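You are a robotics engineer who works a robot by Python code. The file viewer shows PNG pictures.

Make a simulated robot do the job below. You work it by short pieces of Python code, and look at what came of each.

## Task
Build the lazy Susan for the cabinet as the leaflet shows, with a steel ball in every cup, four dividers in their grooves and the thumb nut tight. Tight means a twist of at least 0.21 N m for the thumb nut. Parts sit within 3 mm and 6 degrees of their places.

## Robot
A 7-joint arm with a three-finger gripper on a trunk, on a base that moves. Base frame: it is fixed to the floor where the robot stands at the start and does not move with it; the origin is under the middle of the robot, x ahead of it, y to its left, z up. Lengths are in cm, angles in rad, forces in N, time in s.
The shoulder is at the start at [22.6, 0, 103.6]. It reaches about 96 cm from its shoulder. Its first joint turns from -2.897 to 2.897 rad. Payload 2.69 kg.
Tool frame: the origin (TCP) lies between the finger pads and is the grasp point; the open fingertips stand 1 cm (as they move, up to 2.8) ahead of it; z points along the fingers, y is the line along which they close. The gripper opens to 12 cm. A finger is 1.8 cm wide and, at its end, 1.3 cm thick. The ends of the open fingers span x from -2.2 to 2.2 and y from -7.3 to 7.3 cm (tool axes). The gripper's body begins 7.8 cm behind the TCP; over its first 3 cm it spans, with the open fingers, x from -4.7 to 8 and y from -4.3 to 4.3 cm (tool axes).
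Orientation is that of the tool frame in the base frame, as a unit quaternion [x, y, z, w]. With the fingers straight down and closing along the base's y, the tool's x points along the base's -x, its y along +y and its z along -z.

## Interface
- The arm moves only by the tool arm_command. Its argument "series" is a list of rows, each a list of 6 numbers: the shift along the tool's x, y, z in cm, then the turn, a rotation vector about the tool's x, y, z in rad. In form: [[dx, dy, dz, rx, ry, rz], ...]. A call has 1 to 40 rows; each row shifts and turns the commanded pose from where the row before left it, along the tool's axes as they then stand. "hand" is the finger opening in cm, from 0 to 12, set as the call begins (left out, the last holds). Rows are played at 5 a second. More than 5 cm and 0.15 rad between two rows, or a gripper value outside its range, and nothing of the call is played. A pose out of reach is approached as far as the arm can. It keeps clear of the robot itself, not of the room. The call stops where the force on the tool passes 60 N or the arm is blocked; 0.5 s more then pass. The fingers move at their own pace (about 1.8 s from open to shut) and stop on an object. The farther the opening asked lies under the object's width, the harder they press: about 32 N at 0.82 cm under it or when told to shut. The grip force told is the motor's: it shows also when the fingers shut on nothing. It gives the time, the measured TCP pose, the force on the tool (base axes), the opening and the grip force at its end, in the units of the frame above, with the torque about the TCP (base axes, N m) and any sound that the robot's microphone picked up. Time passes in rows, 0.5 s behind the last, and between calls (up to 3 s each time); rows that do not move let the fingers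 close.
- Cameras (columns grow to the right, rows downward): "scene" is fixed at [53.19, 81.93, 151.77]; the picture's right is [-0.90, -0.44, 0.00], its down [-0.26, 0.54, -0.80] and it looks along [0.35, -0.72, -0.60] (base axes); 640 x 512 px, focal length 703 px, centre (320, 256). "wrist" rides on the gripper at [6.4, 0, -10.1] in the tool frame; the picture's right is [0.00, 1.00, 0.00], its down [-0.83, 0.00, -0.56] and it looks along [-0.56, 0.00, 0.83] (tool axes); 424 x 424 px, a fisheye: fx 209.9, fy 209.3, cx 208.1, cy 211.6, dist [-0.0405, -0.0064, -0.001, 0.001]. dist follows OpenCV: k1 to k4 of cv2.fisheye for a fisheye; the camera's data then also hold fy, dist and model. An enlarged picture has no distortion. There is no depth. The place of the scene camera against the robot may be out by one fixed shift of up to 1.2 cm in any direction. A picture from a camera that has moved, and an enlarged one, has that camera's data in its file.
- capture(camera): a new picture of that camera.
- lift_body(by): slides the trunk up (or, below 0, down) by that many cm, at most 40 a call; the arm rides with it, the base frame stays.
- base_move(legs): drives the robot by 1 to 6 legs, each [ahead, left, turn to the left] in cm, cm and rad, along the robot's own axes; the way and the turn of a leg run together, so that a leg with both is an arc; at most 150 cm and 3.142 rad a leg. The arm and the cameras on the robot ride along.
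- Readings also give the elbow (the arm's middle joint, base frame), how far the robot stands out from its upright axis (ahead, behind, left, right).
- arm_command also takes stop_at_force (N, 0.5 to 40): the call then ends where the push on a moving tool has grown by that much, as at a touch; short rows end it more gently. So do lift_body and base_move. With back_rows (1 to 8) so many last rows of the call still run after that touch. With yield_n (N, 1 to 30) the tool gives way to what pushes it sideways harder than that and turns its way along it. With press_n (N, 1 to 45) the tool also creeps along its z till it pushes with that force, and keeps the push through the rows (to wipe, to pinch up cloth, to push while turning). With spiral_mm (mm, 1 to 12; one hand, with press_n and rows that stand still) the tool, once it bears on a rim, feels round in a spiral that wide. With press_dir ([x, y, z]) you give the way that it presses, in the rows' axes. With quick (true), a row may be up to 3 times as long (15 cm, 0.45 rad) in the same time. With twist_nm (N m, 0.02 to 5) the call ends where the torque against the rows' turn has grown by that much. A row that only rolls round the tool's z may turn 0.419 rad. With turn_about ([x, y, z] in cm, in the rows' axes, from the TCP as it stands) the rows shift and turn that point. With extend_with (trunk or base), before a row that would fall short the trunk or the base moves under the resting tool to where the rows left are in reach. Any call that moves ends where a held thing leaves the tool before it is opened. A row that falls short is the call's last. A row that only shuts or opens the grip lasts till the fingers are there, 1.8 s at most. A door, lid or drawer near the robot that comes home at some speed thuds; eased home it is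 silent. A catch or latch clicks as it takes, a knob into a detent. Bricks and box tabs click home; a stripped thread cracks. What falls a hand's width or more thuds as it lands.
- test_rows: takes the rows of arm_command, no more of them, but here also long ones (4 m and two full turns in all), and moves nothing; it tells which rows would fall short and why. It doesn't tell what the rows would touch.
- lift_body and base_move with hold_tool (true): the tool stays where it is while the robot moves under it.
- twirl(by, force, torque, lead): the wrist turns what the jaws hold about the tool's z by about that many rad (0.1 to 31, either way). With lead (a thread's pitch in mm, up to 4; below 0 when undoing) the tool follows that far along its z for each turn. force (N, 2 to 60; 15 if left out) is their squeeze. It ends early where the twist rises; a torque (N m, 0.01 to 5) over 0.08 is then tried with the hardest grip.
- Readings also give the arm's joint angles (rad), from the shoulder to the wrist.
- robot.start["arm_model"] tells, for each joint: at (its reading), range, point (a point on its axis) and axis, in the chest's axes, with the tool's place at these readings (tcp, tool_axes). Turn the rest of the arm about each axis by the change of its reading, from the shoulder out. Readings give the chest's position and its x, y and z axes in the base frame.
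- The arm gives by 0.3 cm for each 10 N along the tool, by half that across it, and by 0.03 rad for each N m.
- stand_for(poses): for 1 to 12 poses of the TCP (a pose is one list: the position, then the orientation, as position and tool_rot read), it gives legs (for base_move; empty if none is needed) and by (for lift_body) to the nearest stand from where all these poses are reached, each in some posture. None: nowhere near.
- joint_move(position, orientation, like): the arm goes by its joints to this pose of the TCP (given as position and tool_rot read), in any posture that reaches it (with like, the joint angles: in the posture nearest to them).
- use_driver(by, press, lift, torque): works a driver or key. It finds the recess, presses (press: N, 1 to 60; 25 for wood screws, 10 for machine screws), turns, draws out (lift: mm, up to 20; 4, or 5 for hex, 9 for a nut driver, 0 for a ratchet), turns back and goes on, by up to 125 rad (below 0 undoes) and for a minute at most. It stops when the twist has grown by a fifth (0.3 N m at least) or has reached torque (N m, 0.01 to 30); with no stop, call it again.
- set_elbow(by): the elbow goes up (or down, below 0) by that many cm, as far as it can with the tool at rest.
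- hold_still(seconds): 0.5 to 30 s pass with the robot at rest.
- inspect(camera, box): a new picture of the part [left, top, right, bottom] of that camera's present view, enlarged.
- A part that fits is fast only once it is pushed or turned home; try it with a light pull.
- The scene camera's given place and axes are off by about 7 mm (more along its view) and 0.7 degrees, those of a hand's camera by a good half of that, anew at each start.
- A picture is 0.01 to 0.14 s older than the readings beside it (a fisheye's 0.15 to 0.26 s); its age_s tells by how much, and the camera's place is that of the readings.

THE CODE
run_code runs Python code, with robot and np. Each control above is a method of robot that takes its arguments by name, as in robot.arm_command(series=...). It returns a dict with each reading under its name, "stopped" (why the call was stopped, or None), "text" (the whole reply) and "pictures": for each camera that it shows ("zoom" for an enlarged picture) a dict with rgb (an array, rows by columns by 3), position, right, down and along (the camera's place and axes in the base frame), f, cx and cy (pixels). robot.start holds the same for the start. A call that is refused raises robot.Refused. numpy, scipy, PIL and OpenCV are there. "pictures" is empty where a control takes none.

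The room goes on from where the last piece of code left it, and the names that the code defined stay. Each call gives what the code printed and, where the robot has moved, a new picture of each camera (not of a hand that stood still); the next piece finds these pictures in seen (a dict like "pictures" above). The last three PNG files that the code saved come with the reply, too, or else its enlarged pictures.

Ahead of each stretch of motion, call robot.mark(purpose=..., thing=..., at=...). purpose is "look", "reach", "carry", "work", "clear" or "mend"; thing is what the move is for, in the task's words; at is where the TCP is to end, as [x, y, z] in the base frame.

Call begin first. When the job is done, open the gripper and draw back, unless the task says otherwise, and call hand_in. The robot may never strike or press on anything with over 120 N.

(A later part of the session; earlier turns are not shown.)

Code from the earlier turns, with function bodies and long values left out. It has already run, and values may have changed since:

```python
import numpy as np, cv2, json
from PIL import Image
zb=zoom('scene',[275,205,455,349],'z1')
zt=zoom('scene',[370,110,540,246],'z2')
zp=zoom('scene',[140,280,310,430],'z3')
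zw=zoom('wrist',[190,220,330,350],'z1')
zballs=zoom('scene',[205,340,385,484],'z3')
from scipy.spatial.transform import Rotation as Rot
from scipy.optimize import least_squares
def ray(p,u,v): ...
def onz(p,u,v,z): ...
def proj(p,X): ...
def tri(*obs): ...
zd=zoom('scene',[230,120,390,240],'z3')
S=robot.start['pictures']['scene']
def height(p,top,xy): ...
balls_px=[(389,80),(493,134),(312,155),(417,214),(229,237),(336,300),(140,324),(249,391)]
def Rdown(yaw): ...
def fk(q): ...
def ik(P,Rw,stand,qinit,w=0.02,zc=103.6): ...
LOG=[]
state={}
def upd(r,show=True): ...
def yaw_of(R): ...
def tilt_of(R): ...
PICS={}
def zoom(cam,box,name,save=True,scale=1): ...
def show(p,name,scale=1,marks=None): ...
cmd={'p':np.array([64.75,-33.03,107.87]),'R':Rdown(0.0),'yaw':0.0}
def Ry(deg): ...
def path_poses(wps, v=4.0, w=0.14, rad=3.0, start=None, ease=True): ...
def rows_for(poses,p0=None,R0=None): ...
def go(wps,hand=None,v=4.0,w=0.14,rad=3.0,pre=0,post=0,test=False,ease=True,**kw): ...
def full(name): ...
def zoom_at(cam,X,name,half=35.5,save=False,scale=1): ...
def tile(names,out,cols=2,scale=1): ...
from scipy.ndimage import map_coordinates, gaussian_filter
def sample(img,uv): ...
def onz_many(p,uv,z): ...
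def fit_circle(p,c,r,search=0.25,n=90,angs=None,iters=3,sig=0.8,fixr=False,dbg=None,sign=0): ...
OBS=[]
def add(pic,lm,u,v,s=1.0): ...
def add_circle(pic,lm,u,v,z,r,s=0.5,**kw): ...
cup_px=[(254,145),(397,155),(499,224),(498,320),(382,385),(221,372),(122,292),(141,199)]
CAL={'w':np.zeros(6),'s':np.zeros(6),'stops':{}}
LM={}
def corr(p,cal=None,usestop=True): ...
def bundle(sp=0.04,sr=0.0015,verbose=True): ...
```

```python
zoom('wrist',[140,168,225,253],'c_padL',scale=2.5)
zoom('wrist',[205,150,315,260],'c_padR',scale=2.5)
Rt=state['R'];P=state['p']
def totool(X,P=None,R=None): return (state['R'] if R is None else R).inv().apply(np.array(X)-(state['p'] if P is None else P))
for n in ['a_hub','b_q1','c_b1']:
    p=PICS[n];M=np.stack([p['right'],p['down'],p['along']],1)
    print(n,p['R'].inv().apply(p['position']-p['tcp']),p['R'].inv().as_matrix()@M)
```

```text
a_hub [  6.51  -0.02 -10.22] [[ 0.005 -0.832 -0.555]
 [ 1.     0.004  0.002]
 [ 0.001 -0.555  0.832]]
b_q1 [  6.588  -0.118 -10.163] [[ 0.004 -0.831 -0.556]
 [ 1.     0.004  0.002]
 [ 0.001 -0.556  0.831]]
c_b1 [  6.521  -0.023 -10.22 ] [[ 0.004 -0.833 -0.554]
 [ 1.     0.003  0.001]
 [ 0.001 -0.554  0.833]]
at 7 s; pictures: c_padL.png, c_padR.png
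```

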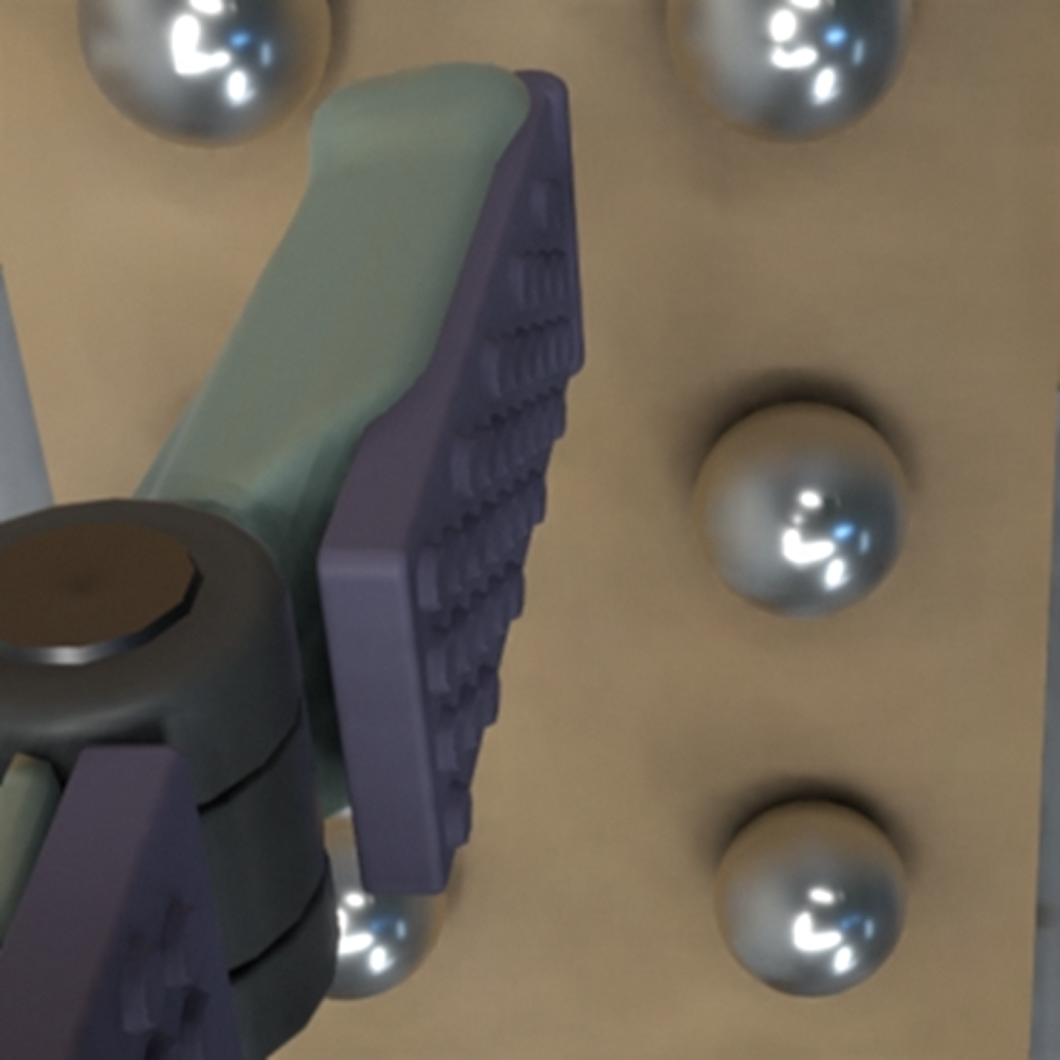

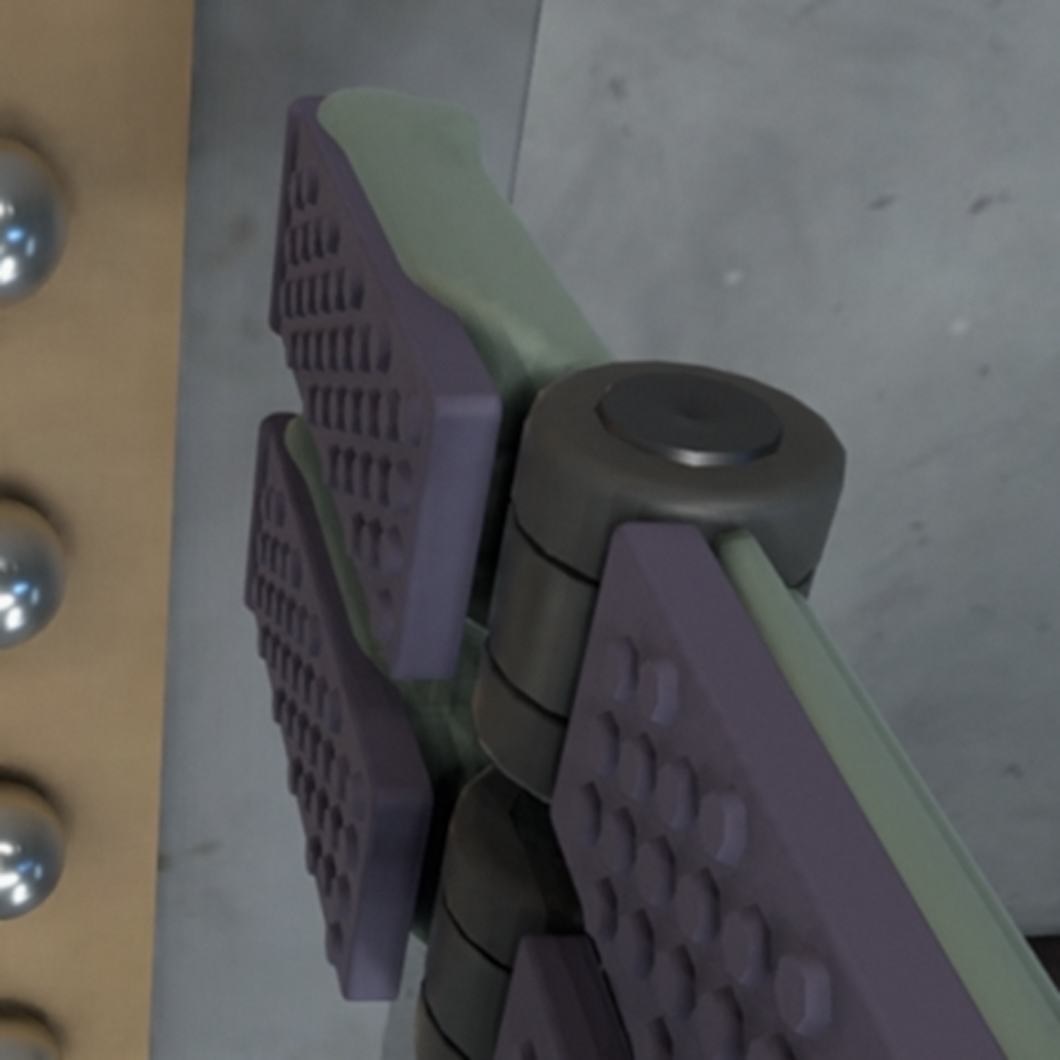

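```python
def camM(p):
    M=np.stack([p['right'],p['down'],p['along']],1);U,_,Vt=np.linalg.svd(M);return U@Vt
def mount_stats():
    seenst={}
    for n,p in PICS.items():
        if p['cam']=='wrist' and 'tcp' in p: seenst[p['stop']]=p
    t=np.array([p['R'].inv().apply(p['position']-p['tcp']) for p in seenst.values()])
    Rm=Rot.from_matrix([p['R'].inv().as_matrix()@camM(p) for p in seenst.values()])
    return t,Rm
t,Rm=mount_stats();MT=np.vstack([t,[[6.63,-0.01,-10.15]]]).mean(0);MR=Rm.mean()
print(MT,MR.as_matrix())
def toolpose(p,cal=None):
    cal=CAL if cal is None else cal
    M=camM(p);pos=np.array(p['position'],float)
    if p['stop'] in cal['stops']:
        y=cal['stops'][p['stop']];pos=pos+y[:3];M=Rot.from_rotvec(y[3:]).as_matrix()@M
    R=M@MR.as_matrix().T
    return pos-R@MT,R
PADOBS=[('c_padL',(0.9,-1,'t'),(410,557),2.5),('c_padL',(-0.9,-1,'t'),(447,890),2.5),('c_padL',(0.9,-1,'e'),(568,78),2.5),('c_padL',(-0.9,-1,'e'),(585,368),2.5),
('c_padR',(2.2,1,'t'),(433,402),2.5),('c_padR',(0.4,1,'t'),(392,680),2.5),('c_padR',(2.2,1,'e'),(290,101),2.5),('c_padR',(0.4,1,'e'),(268,330),2.5),
('c_padR',(-0.4,1,'t'),(371,797),2.5),('c_padR',(-2.2,1,'t'),(342,998),2.5),('c_padR',(-0.4,1,'e'),(262,417),2.5),('c_padR',(-2.2,1,'e'),(245,608),2.5),
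('c_sfing',(-0.9,-1,'t'),(443,266),2),('c_sfing',(0.9,-1,'t'),(550,177),2),('c_sfing',(-0.9,-1,'e'),(449,629),2),('c_sfing',(0.9,-1,'e'),(556,527),2)]
CAL['pad']=np.array([1.75,1.7,-1.0,2.7,0.0,1.3])
def padpt(k,g):
    x,s,e=k
    cx=0 if s<0 else np.sign(x)*g[5]; c0=0 if s<0 else np.sign(x)*1.3
    xx=cx+np.sign(x-c0)*(0.9-g[4])
    return np.array([xx,s*(g[0] if e=='t' else g[1]),g[2] if e=='t' else g[3]])
def bundle(sp=0.04,sr=0.0015,verbose=True,showlm=True):
    names=sorted({o[1] for o in OBS if len({PICS[k[0]]['stop'] if PICS[k[0]]['cam']=='wrist' else -1 for k in OBS if k[1]==o[1]})>1})
    obs=[o for o in OBS if o[1] in names]
    stops=sorted({PICS[o[0]]['stop'] for o in obs if PICS[o[0]]['cam']=='wrist'})
    X0=[LM[n] if n in LM else tri(*[(corr(PICS[o[0]]),o[2],o[3]) for o in obs if o[1]==n])[0] for n in names]
    x0=np.r_[CAL['w'],CAL['s'],CAL['pad'],np.concatenate([CAL['stops'].get(s,np.zeros(6)) for s in stops]),np.ravel(X0)]
    pics=sorted({o[0] for o in obs}|{o[0] for o in PADOBS});k0=18
    def unpack(x):
        cal={'w':x[:6],'s':x[6:12],'pad':x[12:18],'stops':{s:x[k0+6*i:k0+6+6*i] for i,s in enumerate(stops)}}
        return cal,dict(zip(names,x[k0+6*len(stops):].reshape(-1,3)))
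    def f(x):
        cal,lm=unpack(x);C={n:corr(PICS[n],cal) for n in pics}
        res=[(proj(C[o[0]],lm[o[1]])[0]-o[2:4])/o[4] for o in obs]
        tp,tR=toolpose(PICS['c_padL'],cal)
        res+=[(proj(C[o[0]],tp+tR@padpt(o[1],cal['pad']))[0]-np.array(o[2])/o[3])/1.5 for o in PADOBS]
        pri=[cal['w']/np.r_[[0.3]*3,[0.005]*3],cal['s']/np.r_[[0.8]*3,[0.008]*3],[cal['pad'][4]/0.05,(cal['pad'][5]-1.3)/0.03]]+[y/np.r_[[sp]*3,[sr]*3] for y in cal['stops'].values()]
        zs=np.array([lm[n][2] for n in names if n.startswith('cup')]);pri.append((zs-zs.mean())/0.005)
        return np.concatenate(res+pri)
    s=least_squares(f,x0,loss='soft_l1',f_scale=2.0,x_scale='jac')
    cal,lm=unpack(s.x);CAL.update(cal);LM.update(lm)
    cov=np.linalg.inv(s.jac.T@s.jac);sd=np.sqrt(np.diag(cov))
    if verbose:
        print('w',np.round(CAL['w'],4).tolist(),sd[:6]);print('s',np.round(CAL['s'],4).tolist(),sd[6:12]);print('pad',CAL['pad'],sd[12:18])
        for k,y in CAL['stops'].items(): print('stop',k,y[:3],y[3:]*1000)
        if showlm:
            for i,n in enumerate(names): print(n,LM[n],sd[k0+6*len(stops)+3*i:][:3])
        rr=s.fun[:2*len(obs)].reshape(-1,2);print('rms',np.sqrt((rr**2).mean()),[(o[0],o[1],np.round(e,1).tolist()) for o,e in zip(obs,rr) if np.abs(e).max()>2.2])
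        print('pad res',np.round(s.fun[2*len(obs):2*len(obs)+2*len(PADOBS)],1))
bundle()
print('cam in tool',MT+MR.apply(CAL['w'][:3]),(MR*Rot.from_rotvec(CAL['w'][3:])).as_matrix())
```

```text
[  6.562  -0.043 -10.188] [[ 0.004 -0.832 -0.555]
 [ 1.     0.004  0.002]
 [ 0.001 -0.555  0.832]]
w [-0.1569, 0.2649, 0.0804, -0.0043, 0.0017, -0.0035] [0.021 0.169 0.246 0.002 0.002 0.002]
s [0.0717, 0.306, 0.2755, 0.0024, -0.0121, -0.0118] [0.197 0.278 0.321 0.002 0.002 0.001]
pad [ 1.892  1.727 -2.34   2.247  0.014  1.294] [0.013 0.013 0.299 0.302 0.009 0.013]
stop 1 [ 0.004 -0.004  0.013] [-0.094 -1.286 -0.248]
stop 2 [-0.03   0.004 -0.032] [-0.681  1.276  0.635]
stop 3 [ 0.025 -0.     0.019] [ 0.292  0.662 -0.459]
axtop [83.057  8.718 98.943] [0.061 0.051 0.302]
cap [101.26  -30.24   86.561] [0.128 0.149 0.317]
cup0 [88.413  2.843 88.746] [0.068 0.062 0.306]
cup1 [82.681  0.723 88.746] [0.053 0.061 0.306]
cup2 [77.133  3.289 88.746] [0.042 0.052 0.306]
cup3 [75.012  9.043 88.746] [0.039 0.043 0.306]
cup4 [77.575 14.596 88.746] [0.041 0.041 0.306]
cup5 [83.31  16.723 88.747] [0.052 0.044 0.306]
cup6 [88.861 14.15  88.746] [0.066 0.05  0.306]
cup7 [90.972  8.398 88.745] [0.073 0.057 0.306]
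hub [ 80.932 -26.699  92.976] [0.079 0.075 0.304]
sA [83.438 23.704 86.669] [0.056 0.048 0.308]
sB [78.657 41.59  86.645] [0.066 0.097 0.306]
sC [92.099 21.241 87.099] [0.138 0.064 0.33 ]
sD [92.591 40.315 87.025] [0.103 0.095 0.315]
sockE [ 91.958 -26.27   86.984] [0.119 0.102 0.314]
sockW [ 69.891 -27.106  87.025] [0.086 0.091 0.316]
rms 0.2705075063587891 []
pad res [-0.3 -0.3  0.   1.9 -0.4  1.  -0.4 -0.8  0.4 -0.7 -0.3  0.1 -0.   0.8  0.2 -0.5  0.7 -1.4 -0.3  1.2 -0.5  1.  -0.5 -1.4  0.5  2.3  0.4 -0.1  1.  -0.7 -0.3
  0.6]
cam in tool [  6.297  -0.198 -10.268] [[ 0.008 -0.829 -0.559]
 [ 1.     0.007  0.003]
 [ 0.001 -0.559  0.829]]
at 7 s; pictures: none, as the robot has not moved
```

```python
def fit_sphere(p,uv,dist_r,search=0.2,n=72,dbg=None):
    # returns the ray to the centre (as pixel) and the angular radius
    img=gaussian_filter(p['rgb'].astype(float),(0.8,0.8,0));H,Wd=img.shape[:2]
    o,d=ray(p,*uv);al=dist_r
    for it in range(3):
        e1=np.cross(d,p['down']);e1/=np.linalg.norm(e1);e2=np.cross(d,e1)
        ts=np.linspace(-search,search,41)*al;E=[]
        for a in np.linspace(0,2*np.pi,n,endpoint=False):
            e=np.array([np.cos(a),np.sin(a)]);pts=o+d+np.outer(al+ts,e[0]*e1+e[1]*e2);q=proj(p,pts)
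            if q.min()<2 or q[:,0].max()>Wd-2 or q[:,1].max()>H-2: continue
            s=sample(img,q);g=np.linalg.norm(np.gradient(s,axis=0),axis=1);k=int(np.argmax(g[1:-1]))+1
            E.append(e*(al+ts[k]))
        E=np.array(E);s=least_squares(lambda x:(np.hypot(E[:,0]-x[0],E[:,1]-x[1])-x[2])/dist_r,[0,0,al],loss='cauchy',f_scale=0.015)
        if dbg is not None and it==2: dbg.append(proj(p,o+d+E@np.array([e1,e2])))
        d=d+s.x[0]*e1+s.x[1]*e2;d/=np.linalg.norm(d);al=s.x[2];search*=0.6
    return proj(p,o+d*10)[0],np.arctan(al),np.median(np.abs(s.fun))
B={}
def addball(pic,i,uv):
    p=corr(PICS[pic]);D=np.linalg.norm(onz(p,*uv,87.5)-p['position'])
    q,al,e=fit_sphere(p,uv,0.95/D);B.setdefault(i,[]).append((pic,q,al,e))
for i,q in enumerate(balls_px): addball('zballs',i,q)
for pic,i,q in [('c_b1',0,(201,248)),('c_b2',1,(106,146)),('c_padL',3,(320,203)),('c_padL',5,(324,359)),('c_b3',5,(268,178)),('c_b3',6,(72,331)),('c_b3',7,(272,330)),('c_sfing',0,(88,436))]: addball(pic,i,q)
BALL={}
for i,l in B.items():
    if len(l)>1:
        X,e=tri(*[(corr(PICS[a]),*q) for a,q,_,_ in l]);BALL[i]=X
        print(i,X,e,[(a,round(2*np.sin(al)*np.linalg.norm(X-corr(PICS[a])['position']),3),round(ee,3)) for a,q,al,ee in l])
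zball=np.mean([x[2] for x in BALL.values()])
for i in (2,4): BALL[i]=onz(corr(zballs),*B[i][0][1],zball);print(i,BALL[i])
# cup floor: centre of the floor circle
p=corr(PICS['c_cup1']);c=LM['cup4']
for dz in (0.8,1.0,1.2,1.4): print(dz,proj(p,[c+np.array([0.985*np.cos(a),0.985*np.sin(a),-dz]) for a in np.linspace(0,6.28,200)])[:,1].min())
print('floor edge seen at 241')
```

```text
0 [82.176 25.631 87.293] [0.0, 0.01, 0.0] [('zballs', np.float64(1.876), np.float64(0.012)), ('c_b1', np.float64(1.874), np.float64(0.003)), ('c_sfing', np.float64(1.877), np.float64(0.006))]
1 [77.751 26.355 87.274] [0.0, 0.0] [('zballs', np.float64(1.887), np.float64(0.01)), ('c_b2', np.float64(1.87), np.float64(0.006))]
3 [78.467 30.794 87.281] [0.01, 0.01] [('zballs', np.float64(1.882), np.float64(0.008)), ('c_padL', np.float64(1.868), np.float64(0.007))]
5 [79.186 35.233 87.291] [0.01, 0.01, 0.0] [('zballs', np.float64(1.879), np.float64(0.009)), ('c_padL', np.float64(1.871), np.float64(0.006)), ('c_b3', np.float64(1.876), np.float64(0.004))]
6 [84.334 38.949 87.295] [0.01, 0.01] [('zballs', np.float64(1.88), np.float64(0.008)), ('c_b3', np.float64(1.864), np.float64(0.007))]
7 [79.897 39.671 87.301] [0.01, 0.01] [('zballs', np.float64(1.873), np.float64(0.007)), ('c_b3', np.float64(1.865), np.float64(0.006))]
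2 [82.89  30.073 87.289]
4 [83.604 34.515 87.289]
0.8 236.71993924971952
1.0 239.98497953456678
1.2 243.15724737192005
1.4 246.2406414110435
floor edge seen at 241
at 7 s; pictures: none, as the robot has not moved
```

```python
for n,c in [('a_hub',np.array([64.75,-33.03,107.87])),('b_q1',np.array([72,3,104])),('c_b1',np.array([76.8,25.5,95]))]:
    tp,tR=toolpose(PICS[n]);print(tp-c,PICS[n]['tcp']-c,yaw_of(Rot.from_matrix(tR)),tilt_of(Rot.from_matrix(tR)))
OFF=np.array([0.12,0.05,-0.02])
b=BALL[1]
robot.mark(purpose='reach',thing='steel ball',at=[float(b[0]),float(b[1]),89.2])
r=go([(b[0]-OFF[0],b[1]-OFF[1],91.5,80.6),(b[0]-OFF[0],b[1]-OFF[1],89.1,80.6)],hand=3.0,v=1.0,rad=1,stop_at_force=3)
w=full('d_full');print(toolpose(w)[0])
zoom_at('scene',b,'d_s',half=30,save=True,scale=1.5);zoom_at('wrist',b,'d_w',half=50,save=True,scale=2)
```

```text
[0.056 0.022 0.017] [-0.02  0.   -0.04] 0.028193086014490977 [0.002 0.   ]
[0.074 0.035 0.06 ] [0.1  0.11 0.12] 24.742557709708922 [ 0.004 -0.001]
[ 0.171  0.069 -0.029] [ 0.16  0.04 -0.07] 79.79603938437019 [-0.003 -0.003]
t 10.4 p [77.69, 26.27, 89.18] yaw 80.34 tilt [-0.    -0.003] F [-0.4, -0.8, 0.3] Tq [0.01, -0.03, 0.0] grip 3.03 0.0 stop None
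   q [-1.716, 1.749, 1.389, 2.222, 1.316, 1.604, 1.213] elbow [44.96, 41.29, 110.41] chest [36.51, 5.97, 103.59]
    {"joints allow a turn about the tool's z of": [1.745, -1.745]}
   read-cmd [ 0.059 -0.035  0.08 ] rot [-0.003  0.    -0.004]
[77.556 26.403 89.08 ]
at 10 s; pictures: scene, wrist, d_s.png, d_w.png
```

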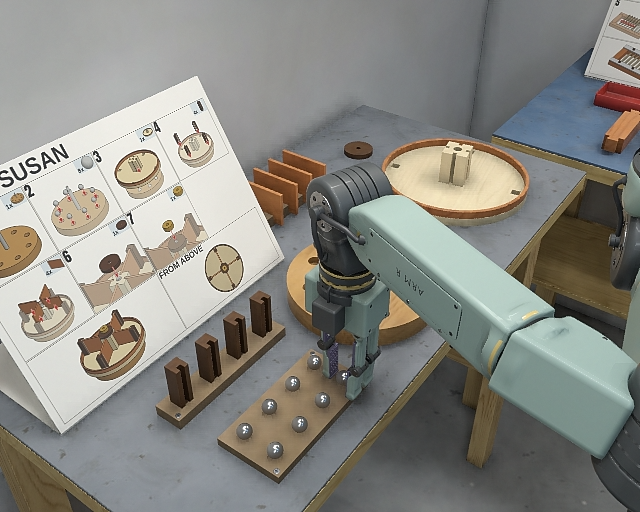

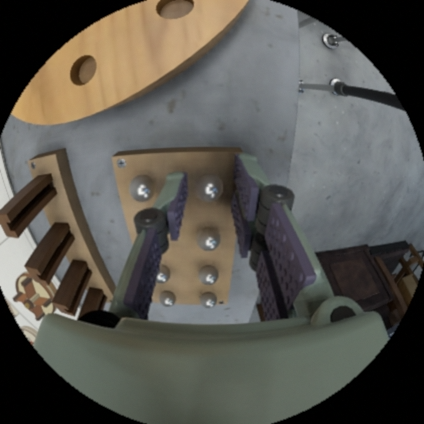

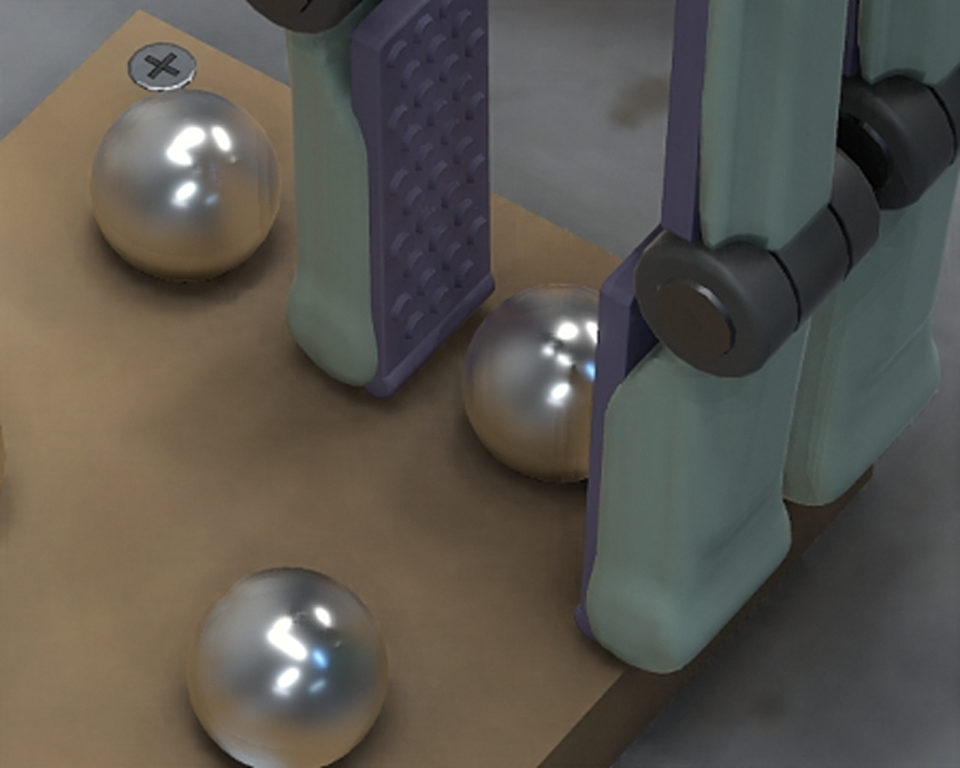

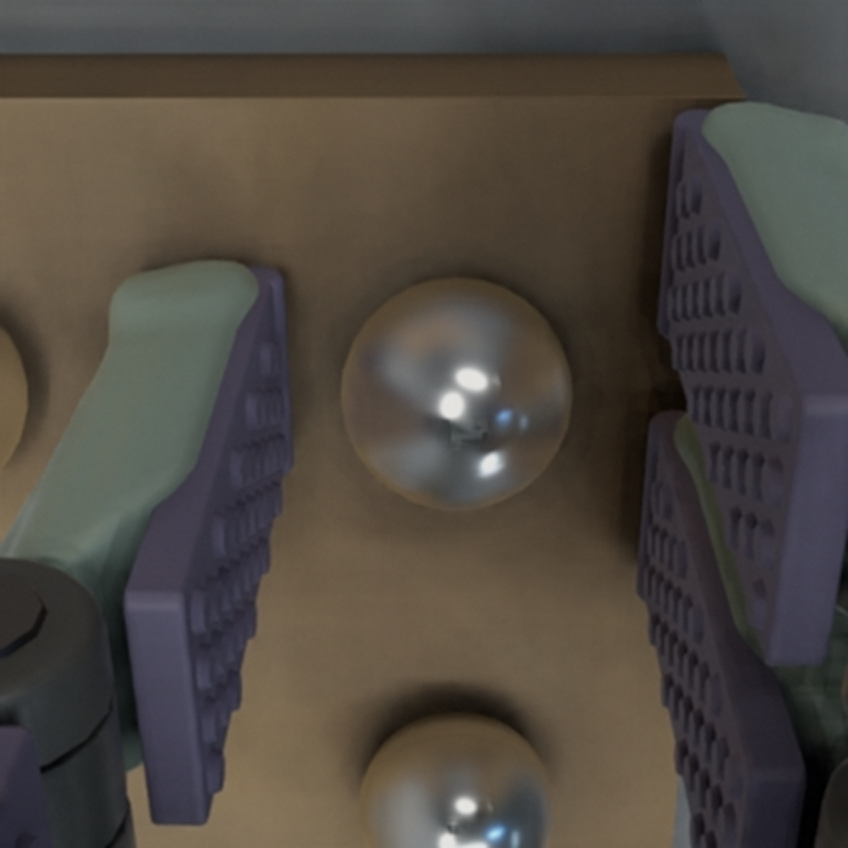

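```python
def toolcam(p):
    # the picture with its camera expressed in the tool frame
    q=dict(p);M=(MR*Rot.from_rotvec(CAL['w'][3:])).as_matrix()
    q.update(position=MT+MR.apply(CAL['w'][:3]),right=M[:,0],down=M[:,1],along=M[:,2]);return q
def ball_in_tool(p,guess=(0,0,1.8)):
    t=toolcam(p);uv=proj(t,guess)[0];D=np.linalg.norm(np.array(guess)-t['position'])
    q,al,e=fit_sphere(t,uv,0.937/D,search=0.3);o,d=ray(t,*q);return o+d*0.936/np.sin(al),e,(o,d)
print(ball_in_tool(PICS['d_w'])[:2])
for i,l in B.items():
    for a,q,al,e in l: add(a,'ball%d'%i,*q,1.0)
def obs_known(prefix,names,half=35.5,s=0.7):
    for n in names:
        X=LM[n] if n in LM else BALL[int(n[4:])]
        p=zoom_at('wrist',X,prefix+n,half=half);c=corr(p)
        if n.startswith('cup'):
            cc,rr,e=fit_circle(c,X,0.985,search=0.3);uv=proj(c,cc)[0];print(n,cc-X,round(rr,3),round(e,3))
        elif n.startswith('ball'):
            D=np.linalg.norm(X-c['position']);uv,al,e=fit_sphere(c,proj(c,X)[0],0.937/D,search=0.3);print(n,onz(c,*uv,X[2])-X,round(2*np.sin(al)*D,3),round(e,3))
        else:
            cc,rr,e=fit_circle(c,X,0.35,search=0.25);uv=proj(c,cc)[0];print(n,cc-X,round(rr,3),round(e,3))
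        add(prefix+n,n,*uv,s)
obs_known('d_',['cup5','ball0','ball1','ball3','ball5','ball7','sA'])
bundle(sp=0.06,sr=0.0015)
print(toolpose(PICS['d_w'])[0],cmd['p'],state['p'])
```

```text
(array([ 0.005, -0.12 ,  1.864]), np.float64(0.0032927700960550354))
cup5 [-0.149  0.133  0.   ] 0.965 0.005
ball0 [-0.145 -0.009  0.   ] 1.857 0.004
ball1 [-0.078 -0.018  0.   ] 1.861 0.004
ball3 [-0.1  -0.09  0.  ] 1.856 0.006
ball5 [-0.126 -0.174  0.   ] 1.864 0.005
ball7 [-0.143 -0.26   0.   ] 1.858 0.007
sA [-0.177  0.03   0.   ] 0.317 0.003
w [-0.1571, 0.2406, 0.0798, -0.0045, 0.0017, -0.0039] [0.022 0.169 0.244 0.002 0.002 0.002]
s [0.108, 0.3896, 0.0376, 0.0023, -0.0128, -0.0122] [0.196 0.278 0.324 0.002 0.002 0.001]
pad [ 1.898  1.732 -2.304  2.296  0.012  1.298] [0.012 0.013 0.298 0.3   0.009 0.013]
stop 1 [ 0.    -0.007  0.023] [-0.099 -1.02  -0.196]
stop 2 [-0.057 -0.007 -0.073] [-0.919  1.008  0.736]
stop 3 [ 0.017  0.049 -0.036] [-0.229  1.41   0.277]
stop 4 [ 0.038 -0.033  0.097] [ 0.791 -0.617 -0.83 ]
axtop [83.062  8.723 98.854] [0.063 0.059 0.302]
ball0 [82.175 25.678 87.165] [0.051 0.05  0.307]
ball1 [77.736 26.403 87.15 ] [0.046 0.051 0.308]
ball3 [78.447 30.855 87.154] [0.05  0.062 0.307]
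ball5 [79.16  35.307 87.157] [0.055 0.074 0.306]
ball6 [84.325 39.04  87.165] [0.067 0.087 0.307]
ball7 [79.871 39.758 87.164] [0.061 0.087 0.306]
cap [101.306 -30.229  86.502] [0.127 0.156 0.317]
cup0 [88.444  2.831 88.628] [0.068 0.071 0.306]
cup1 [82.695  0.702 88.628] [0.055 0.072 0.306]
cup2 [77.129  3.272 88.628] [0.045 0.063 0.306]
cup3 [74.998  9.04  88.628] [0.042 0.053 0.306]
cup4 [77.564 14.607 88.628] [0.042 0.047 0.306]
cup5 [83.318 16.746 88.629] [0.051 0.049 0.306]
cup6 [88.886 14.171 88.629] [0.065 0.055 0.306]
cup7 [91.007  8.405 88.628] [0.072 0.064 0.306]
hub [ 80.934 -26.69   92.935] [0.085 0.086 0.303]
sA [83.43  23.751 86.538] [0.054 0.048 0.308]
sB [78.624 41.683 86.512] [0.065 0.093 0.308]
sC [92.131 21.287 86.965] [0.137 0.066 0.33 ]
sD [92.615 40.412 86.891] [0.101 0.095 0.315]
sockE [ 91.982 -26.256  86.927] [0.12  0.111 0.314]
sockW [ 69.875 -27.104  86.974] [0.092 0.101 0.316]
rms 0.24544093840189066 []
pad res [-0.3 -0.3 -0.   1.8 -0.4  0.9 -0.4 -0.8  0.4 -0.7 -0.3  0.1  0.   0.8  0.3 -0.5  0.7 -1.4 -0.3  1.2 -0.4  1.  -0.4 -1.4  0.5  2.4  0.4 -0.1  1.1 -0.7 -0.2
  0.6]
[77.606 26.377 89.183] [77.631 26.305 89.1  ] [77.69 26.27 89.18]
at 10 s; pictures: 083_zoom.png, 085_zoom.png, 087_zoom.png
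```

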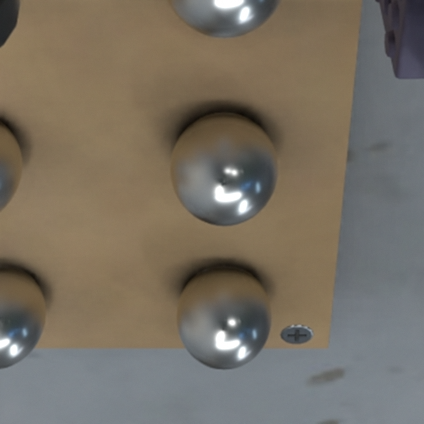

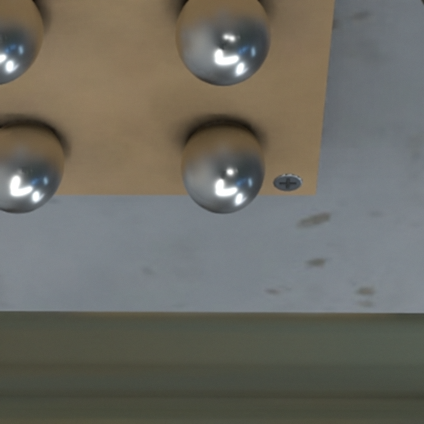

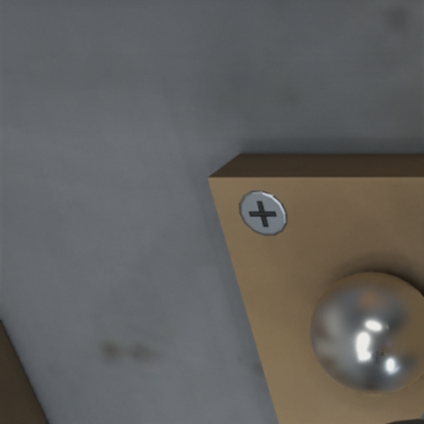

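```python
def grip(hand,n=3):
    r=upd(robot.arm_command(series=[[0.]*6]*n,hand=hand)); LOG[-1]['cmd']=(cmd['p'].copy(),cmd['R']); return r
r=grip(1.2,3)
zoom('wrist',[172,150,252,230],'e_w',scale=2);print(ball_in_tool(PICS['e_w'])[:2])
zoom_at('scene',LM['ball1'],'e_s',half=30,save=True,scale=1.5)
```

```text
t 11.5 p [77.71, 26.26, 89.18] yaw 80.34 tilt [-0.    -0.003] F [0.6, -0.5, 0.2] Tq [0.01, -0.01, 0.0] grip 1.81 18.4 stop None
   q [-1.716, 1.749, 1.389, 2.222, 1.316, 1.604, 1.211] elbow [44.96, 41.29, 110.41] chest [36.52, 5.97, 103.59]
    {'mean force': [0.03, 0.01, -0.3], "joints allow a turn about the tool's z of": [1.745, -1.745]}
(array([0.026, 0.029, 1.646]), np.float64(0.004457088426678415))
at 12 s; pictures: scene, wrist, e_w.png, e_s.png
```

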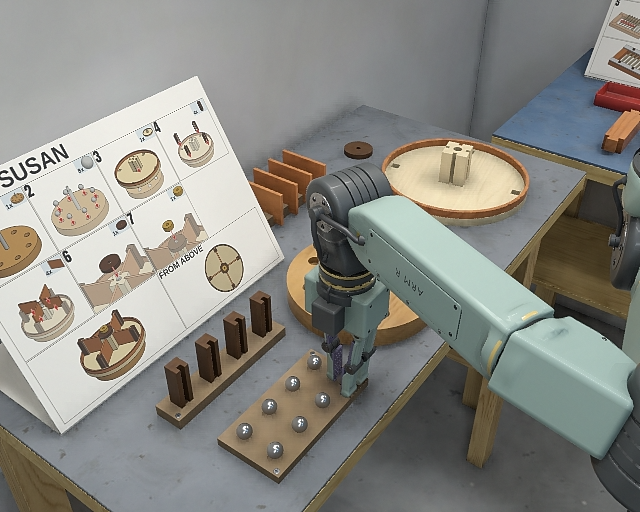

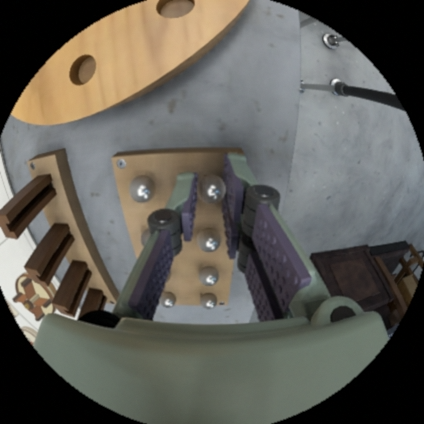

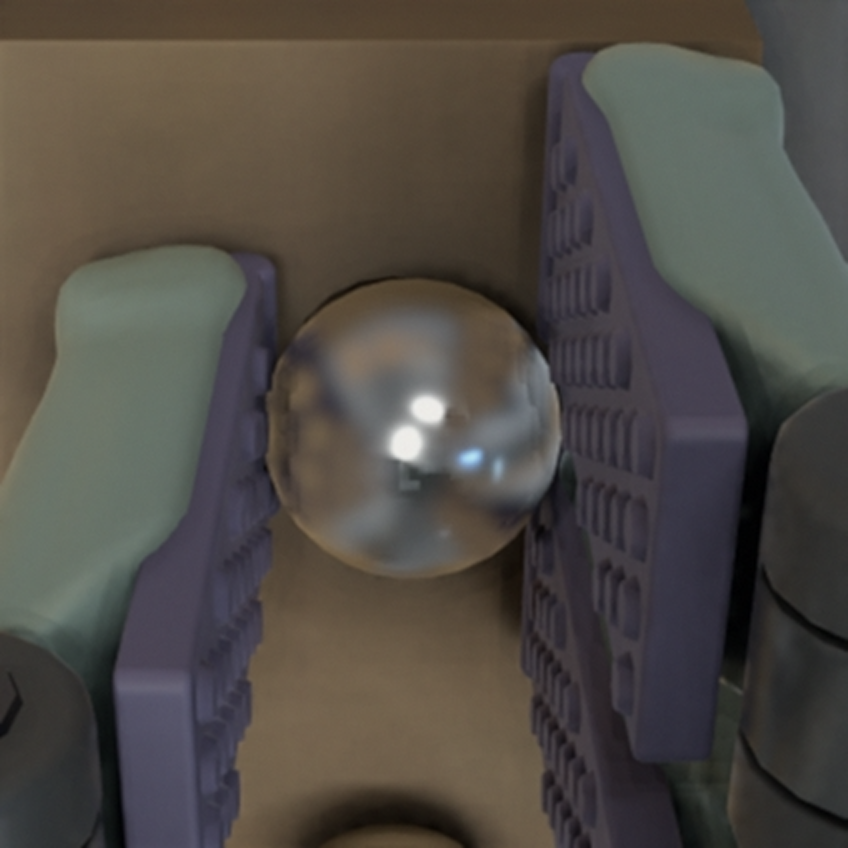

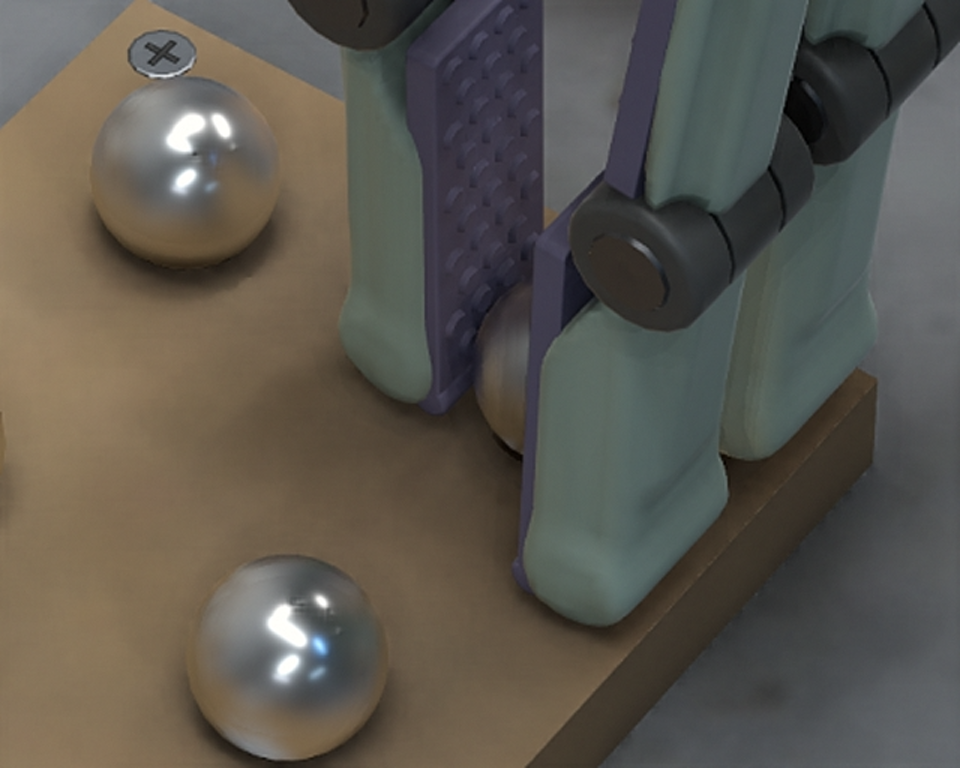

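```python
OFF=np.array([0.06,0.05,0.04])
def fl(v): return [round(float(x),2) for x in v]
c=LM['cup4']-OFF;b=cmd['p'].copy()
robot.mark(purpose='carry',thing='steel ball',at=fl([c[0],c[1],91.3]))
r=go([(b[0],b[1],94,80.6),(c[0],c[1],94,72),(c[0],c[1],91.25,72)],v=3.0,rad=[2.5,1.8])
def cup_check(i,tag,save=True):
    p=zoom('wrist',[172,140,252,220],tag,save=False);X=LM['cup%d'%i]
    bt,e,(o,d)=ball_in_tool(p,(0,0,1.75));t=toolcam(p)
    g=totool(X);ims=p['rgb'].copy()
    # cup rim in the tool frame, from its visible near arc
    cc,rr,ee=fit_circle(t,g,0.985,search=0.3,angs=np.arange(-55,56,4),fixr=True)
    print('ball',bt,'cup(pred)',g,'cup(seen)',cc,round(ee,3))
    if save: show(p,tag,2)
cup_check(4,'f_w')
zoom_at('scene',LM['cup4'],'f_s',half=30,save=True,scale=1.5)
```

```text
t 13.8 p [77.53, 14.51, 91.29] yaw 72.02 tilt [ 0.004 -0.002] F [-0.8, -1.0, -0.9] Tq [-0.04, 0.01, 0.02] grip 1.81 18.7 stop None
   q [-1.511, 1.831, 1.306, 2.36, 1.203, 1.564, 1.0] elbow [52.11, 40.26, 113.71] chest [36.51, 5.98, 103.59]
    {"joints allow a turn about the tool's z of": [2.094, -0.698]}
   read-cmd [ 0.026 -0.047  0.04 ] rot [-0.002 -0.004  0.   ]
ball [0.045 0.033 1.609] cup(pred) [-0.104  0.009  2.662] cup(seen) [-0.388  0.051  2.662] 0.006
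at 14 s; pictures: scene, wrist, f_w.png, f_s.png
```

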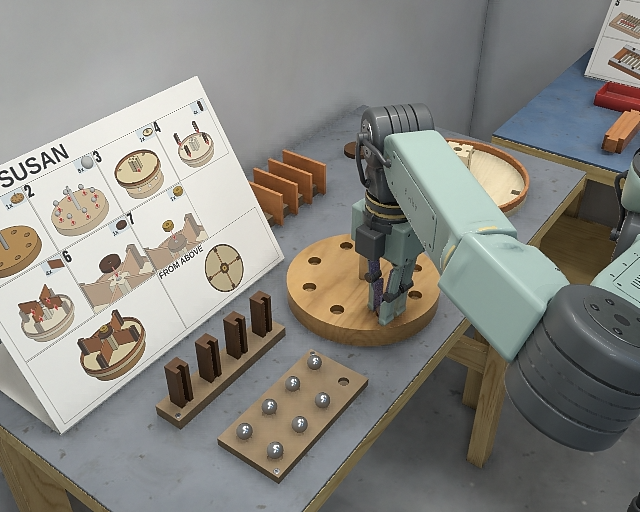

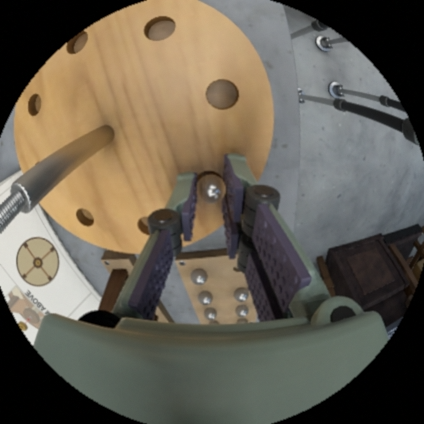

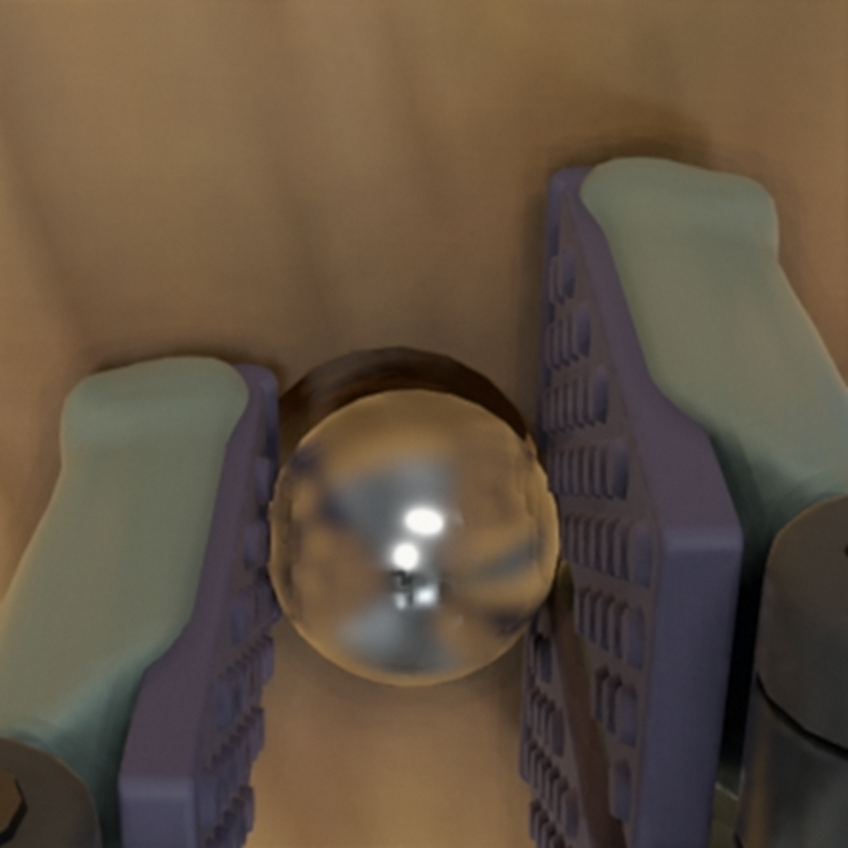

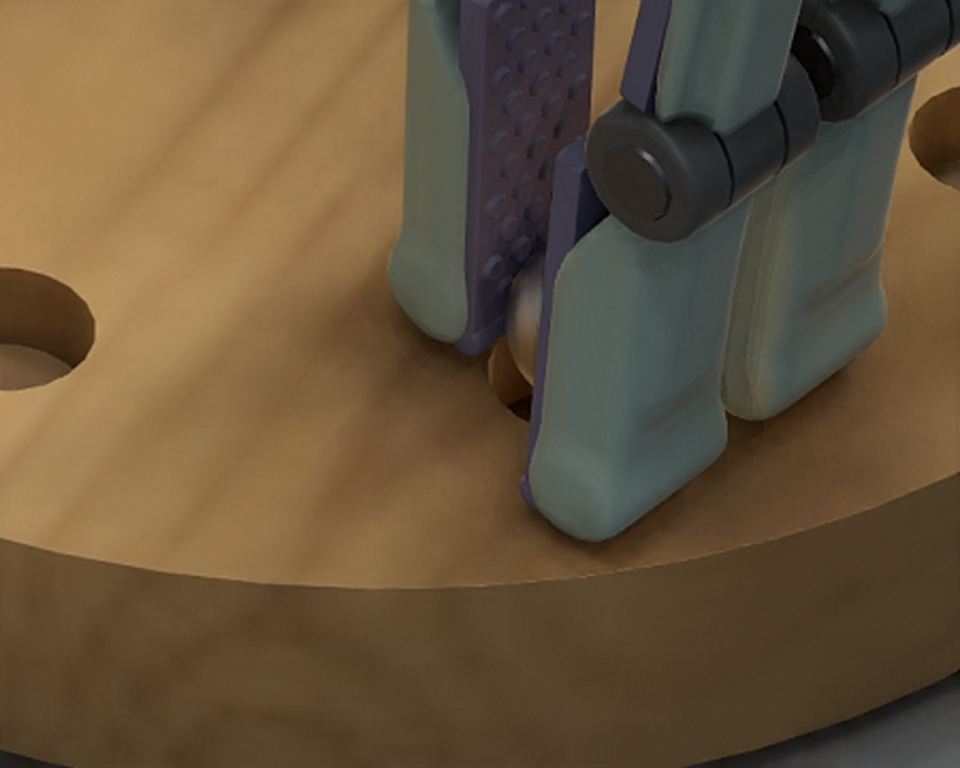

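```python
obs_known('f_',['cup3','cup2','cup1','cup0','cup6','ball0','ball3'])
bundle(sp=0.06,sr=0.0015,showlm=False)
tp,tR=toolpose(PICS['f_w']);print(tp,cmd['p'],state['p'],LM['cup4'])
print('cup in tool',tR.T@(LM['cup4']-tp))
print('near rim',onz(toolcam(PICS['f_w']),198,173.7,(tR.T@(LM['cup4']-tp))[2]))
tile(['f_cup3','f_cup2'],'t1')
```

```text
cup3 [-0.01   0.022  0.   ] 0.998 0.003
cup2 [ 0.02 -0.01  0.  ] 0.996 0.006
cup1 [ 0.091 -0.016  0.   ] 0.994 0.005
cup0 [0.117 0.027 0.   ] 0.987 0.007
cup6 [0.054 0.08  0.   ] 0.986 0.005
ball0 [-0.023  0.112  0.   ] 1.875 0.006
ball3 [-0.068  0.101  0.   ] 1.897 0.007
w [-0.1507, 0.2349, 0.0812, -0.0051, 0.0012, -0.0038] [0.021 0.168 0.244 0.002 0.002 0.002]
s [0.1711, 0.3652, 0.0395, 0.0023, -0.0134, -0.0121] [0.189 0.275 0.313 0.002 0.002 0.001]
pad [ 1.897  1.732 -2.306  2.289  0.012  1.298] [0.012 0.013 0.297 0.299 0.009 0.012]
stop 1 [ 0.003 -0.007  0.024] [-0.09  -1.021 -0.201]
stop 2 [-0.058  0.01  -0.056] [-1.119  1.101  1.319]
stop 3 [ 0.013  0.048 -0.011] [-0.369  1.341  0.973]
stop 4 [ 0.034 -0.03   0.125] [ 0.592 -0.718 -0.225]
stop 6 [ 0.005 -0.019 -0.05 ] [ 0.579  0.098 -2.17 ]
rms 0.2507652018780996 []
pad res [-0.4 -0.2 -0.1  1.8 -0.4  0.9 -0.3 -0.8  0.3 -0.6 -0.4  0.1  0.   0.7  0.3 -0.5  0.7 -1.4 -0.3  1.2 -0.4  1.  -0.4 -1.4  0.5  2.5  0.3  0.   1.2 -0.7 -0.1
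  0.5]
[77.464 14.571 91.3  ] [77.504 14.557 91.25 ] [77.53 14.51 91.29] [77.563 14.615 88.662]
cup in tool [-0.072 -0.077  2.638]
near rim [ 0.907 -0.076  2.638]
at 14 s; pictures: t1.png
```

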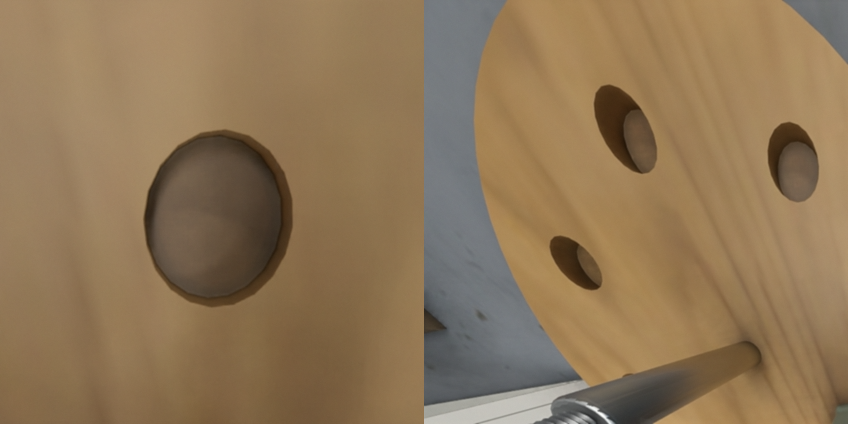

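```python
OFF=np.array([0.0,0.03,0.05])
for i in (2,4): LM['ball%d'%i]=onz(corr(zballs),*B[i][0][1],LM['ball0'][2])
ZB=LM['sA'][2]+2.6; ZC=LM['cup0'][2]+2.6
def release_and_reach(bi,via=[]):
    b=LM['ball%d'%bi]-OFF;c=cmd['p'].copy();y=cmd['yaw']
    robot.mark(purpose='clear',thing='steel ball',at=fl(c))
    grip(3.0,2)
    robot.mark(purpose='reach',thing='steel ball',at=fl([b[0],b[1],ZB]))
    return go([(c[0],c[1],94.3,y)]+via+[(b[0],b[1],93.3,80.8),(b[0],b[1],ZB-OFF[2],80.8)],v=3.5,rad=[1.8]+[5]*len(via)+[2.0])
r=release_and_reach(0)
p=zoom('wrist',[172,140,252,220],'g_w',scale=2);print(ball_in_tool(p,(0,0,1.9))[:2])
zoom_at('scene',LM['cup4'],'g_s',half=40,save=True)
```

```text
t 14.5 p [77.54, 14.47, 91.28] yaw 72.02 tilt [ 0.006 -0.001] F [-0.5, -0.3, -0.2] Tq [0.03, 0.01, 0.01] grip 2.94 0.1 stop None
   q [-1.511, 1.831, 1.306, 2.36, 1.203, 1.564, 1.0] elbow [52.04, 40.48, 113.74] chest [36.51, 5.98, 103.59]
    {'mean force': [-0.06, 0.01, 0.21], "joints allow a turn about the tool's z of": [2.094, -0.698]}
t 16.5 p [82.12, 25.73, 89.21] yaw 80.59 tilt [ 0.003 -0.   ] F [0.1, 0.0, 0.2] Tq [-0.01, 0.03, -0.02] grip 2.94 0.0 stop None
   q [-1.585, 1.768, 1.426, 2.108, 1.328, 1.588, 1.196] elbow [49.78, 41.54, 111.05] chest [36.52, 5.98, 103.63]
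    {"joints allow a turn about the tool's z of": [1.745, -1.745]}
   read-cmd [-0.048  0.079  0.089] rot [-0.    -0.003 -0.004]
(array([0.15 , 0.024, 1.864]), np.float64(0.00065429816039724))
at 17 s; pictures: scene, wrist, g_w.png, g_s.png
```

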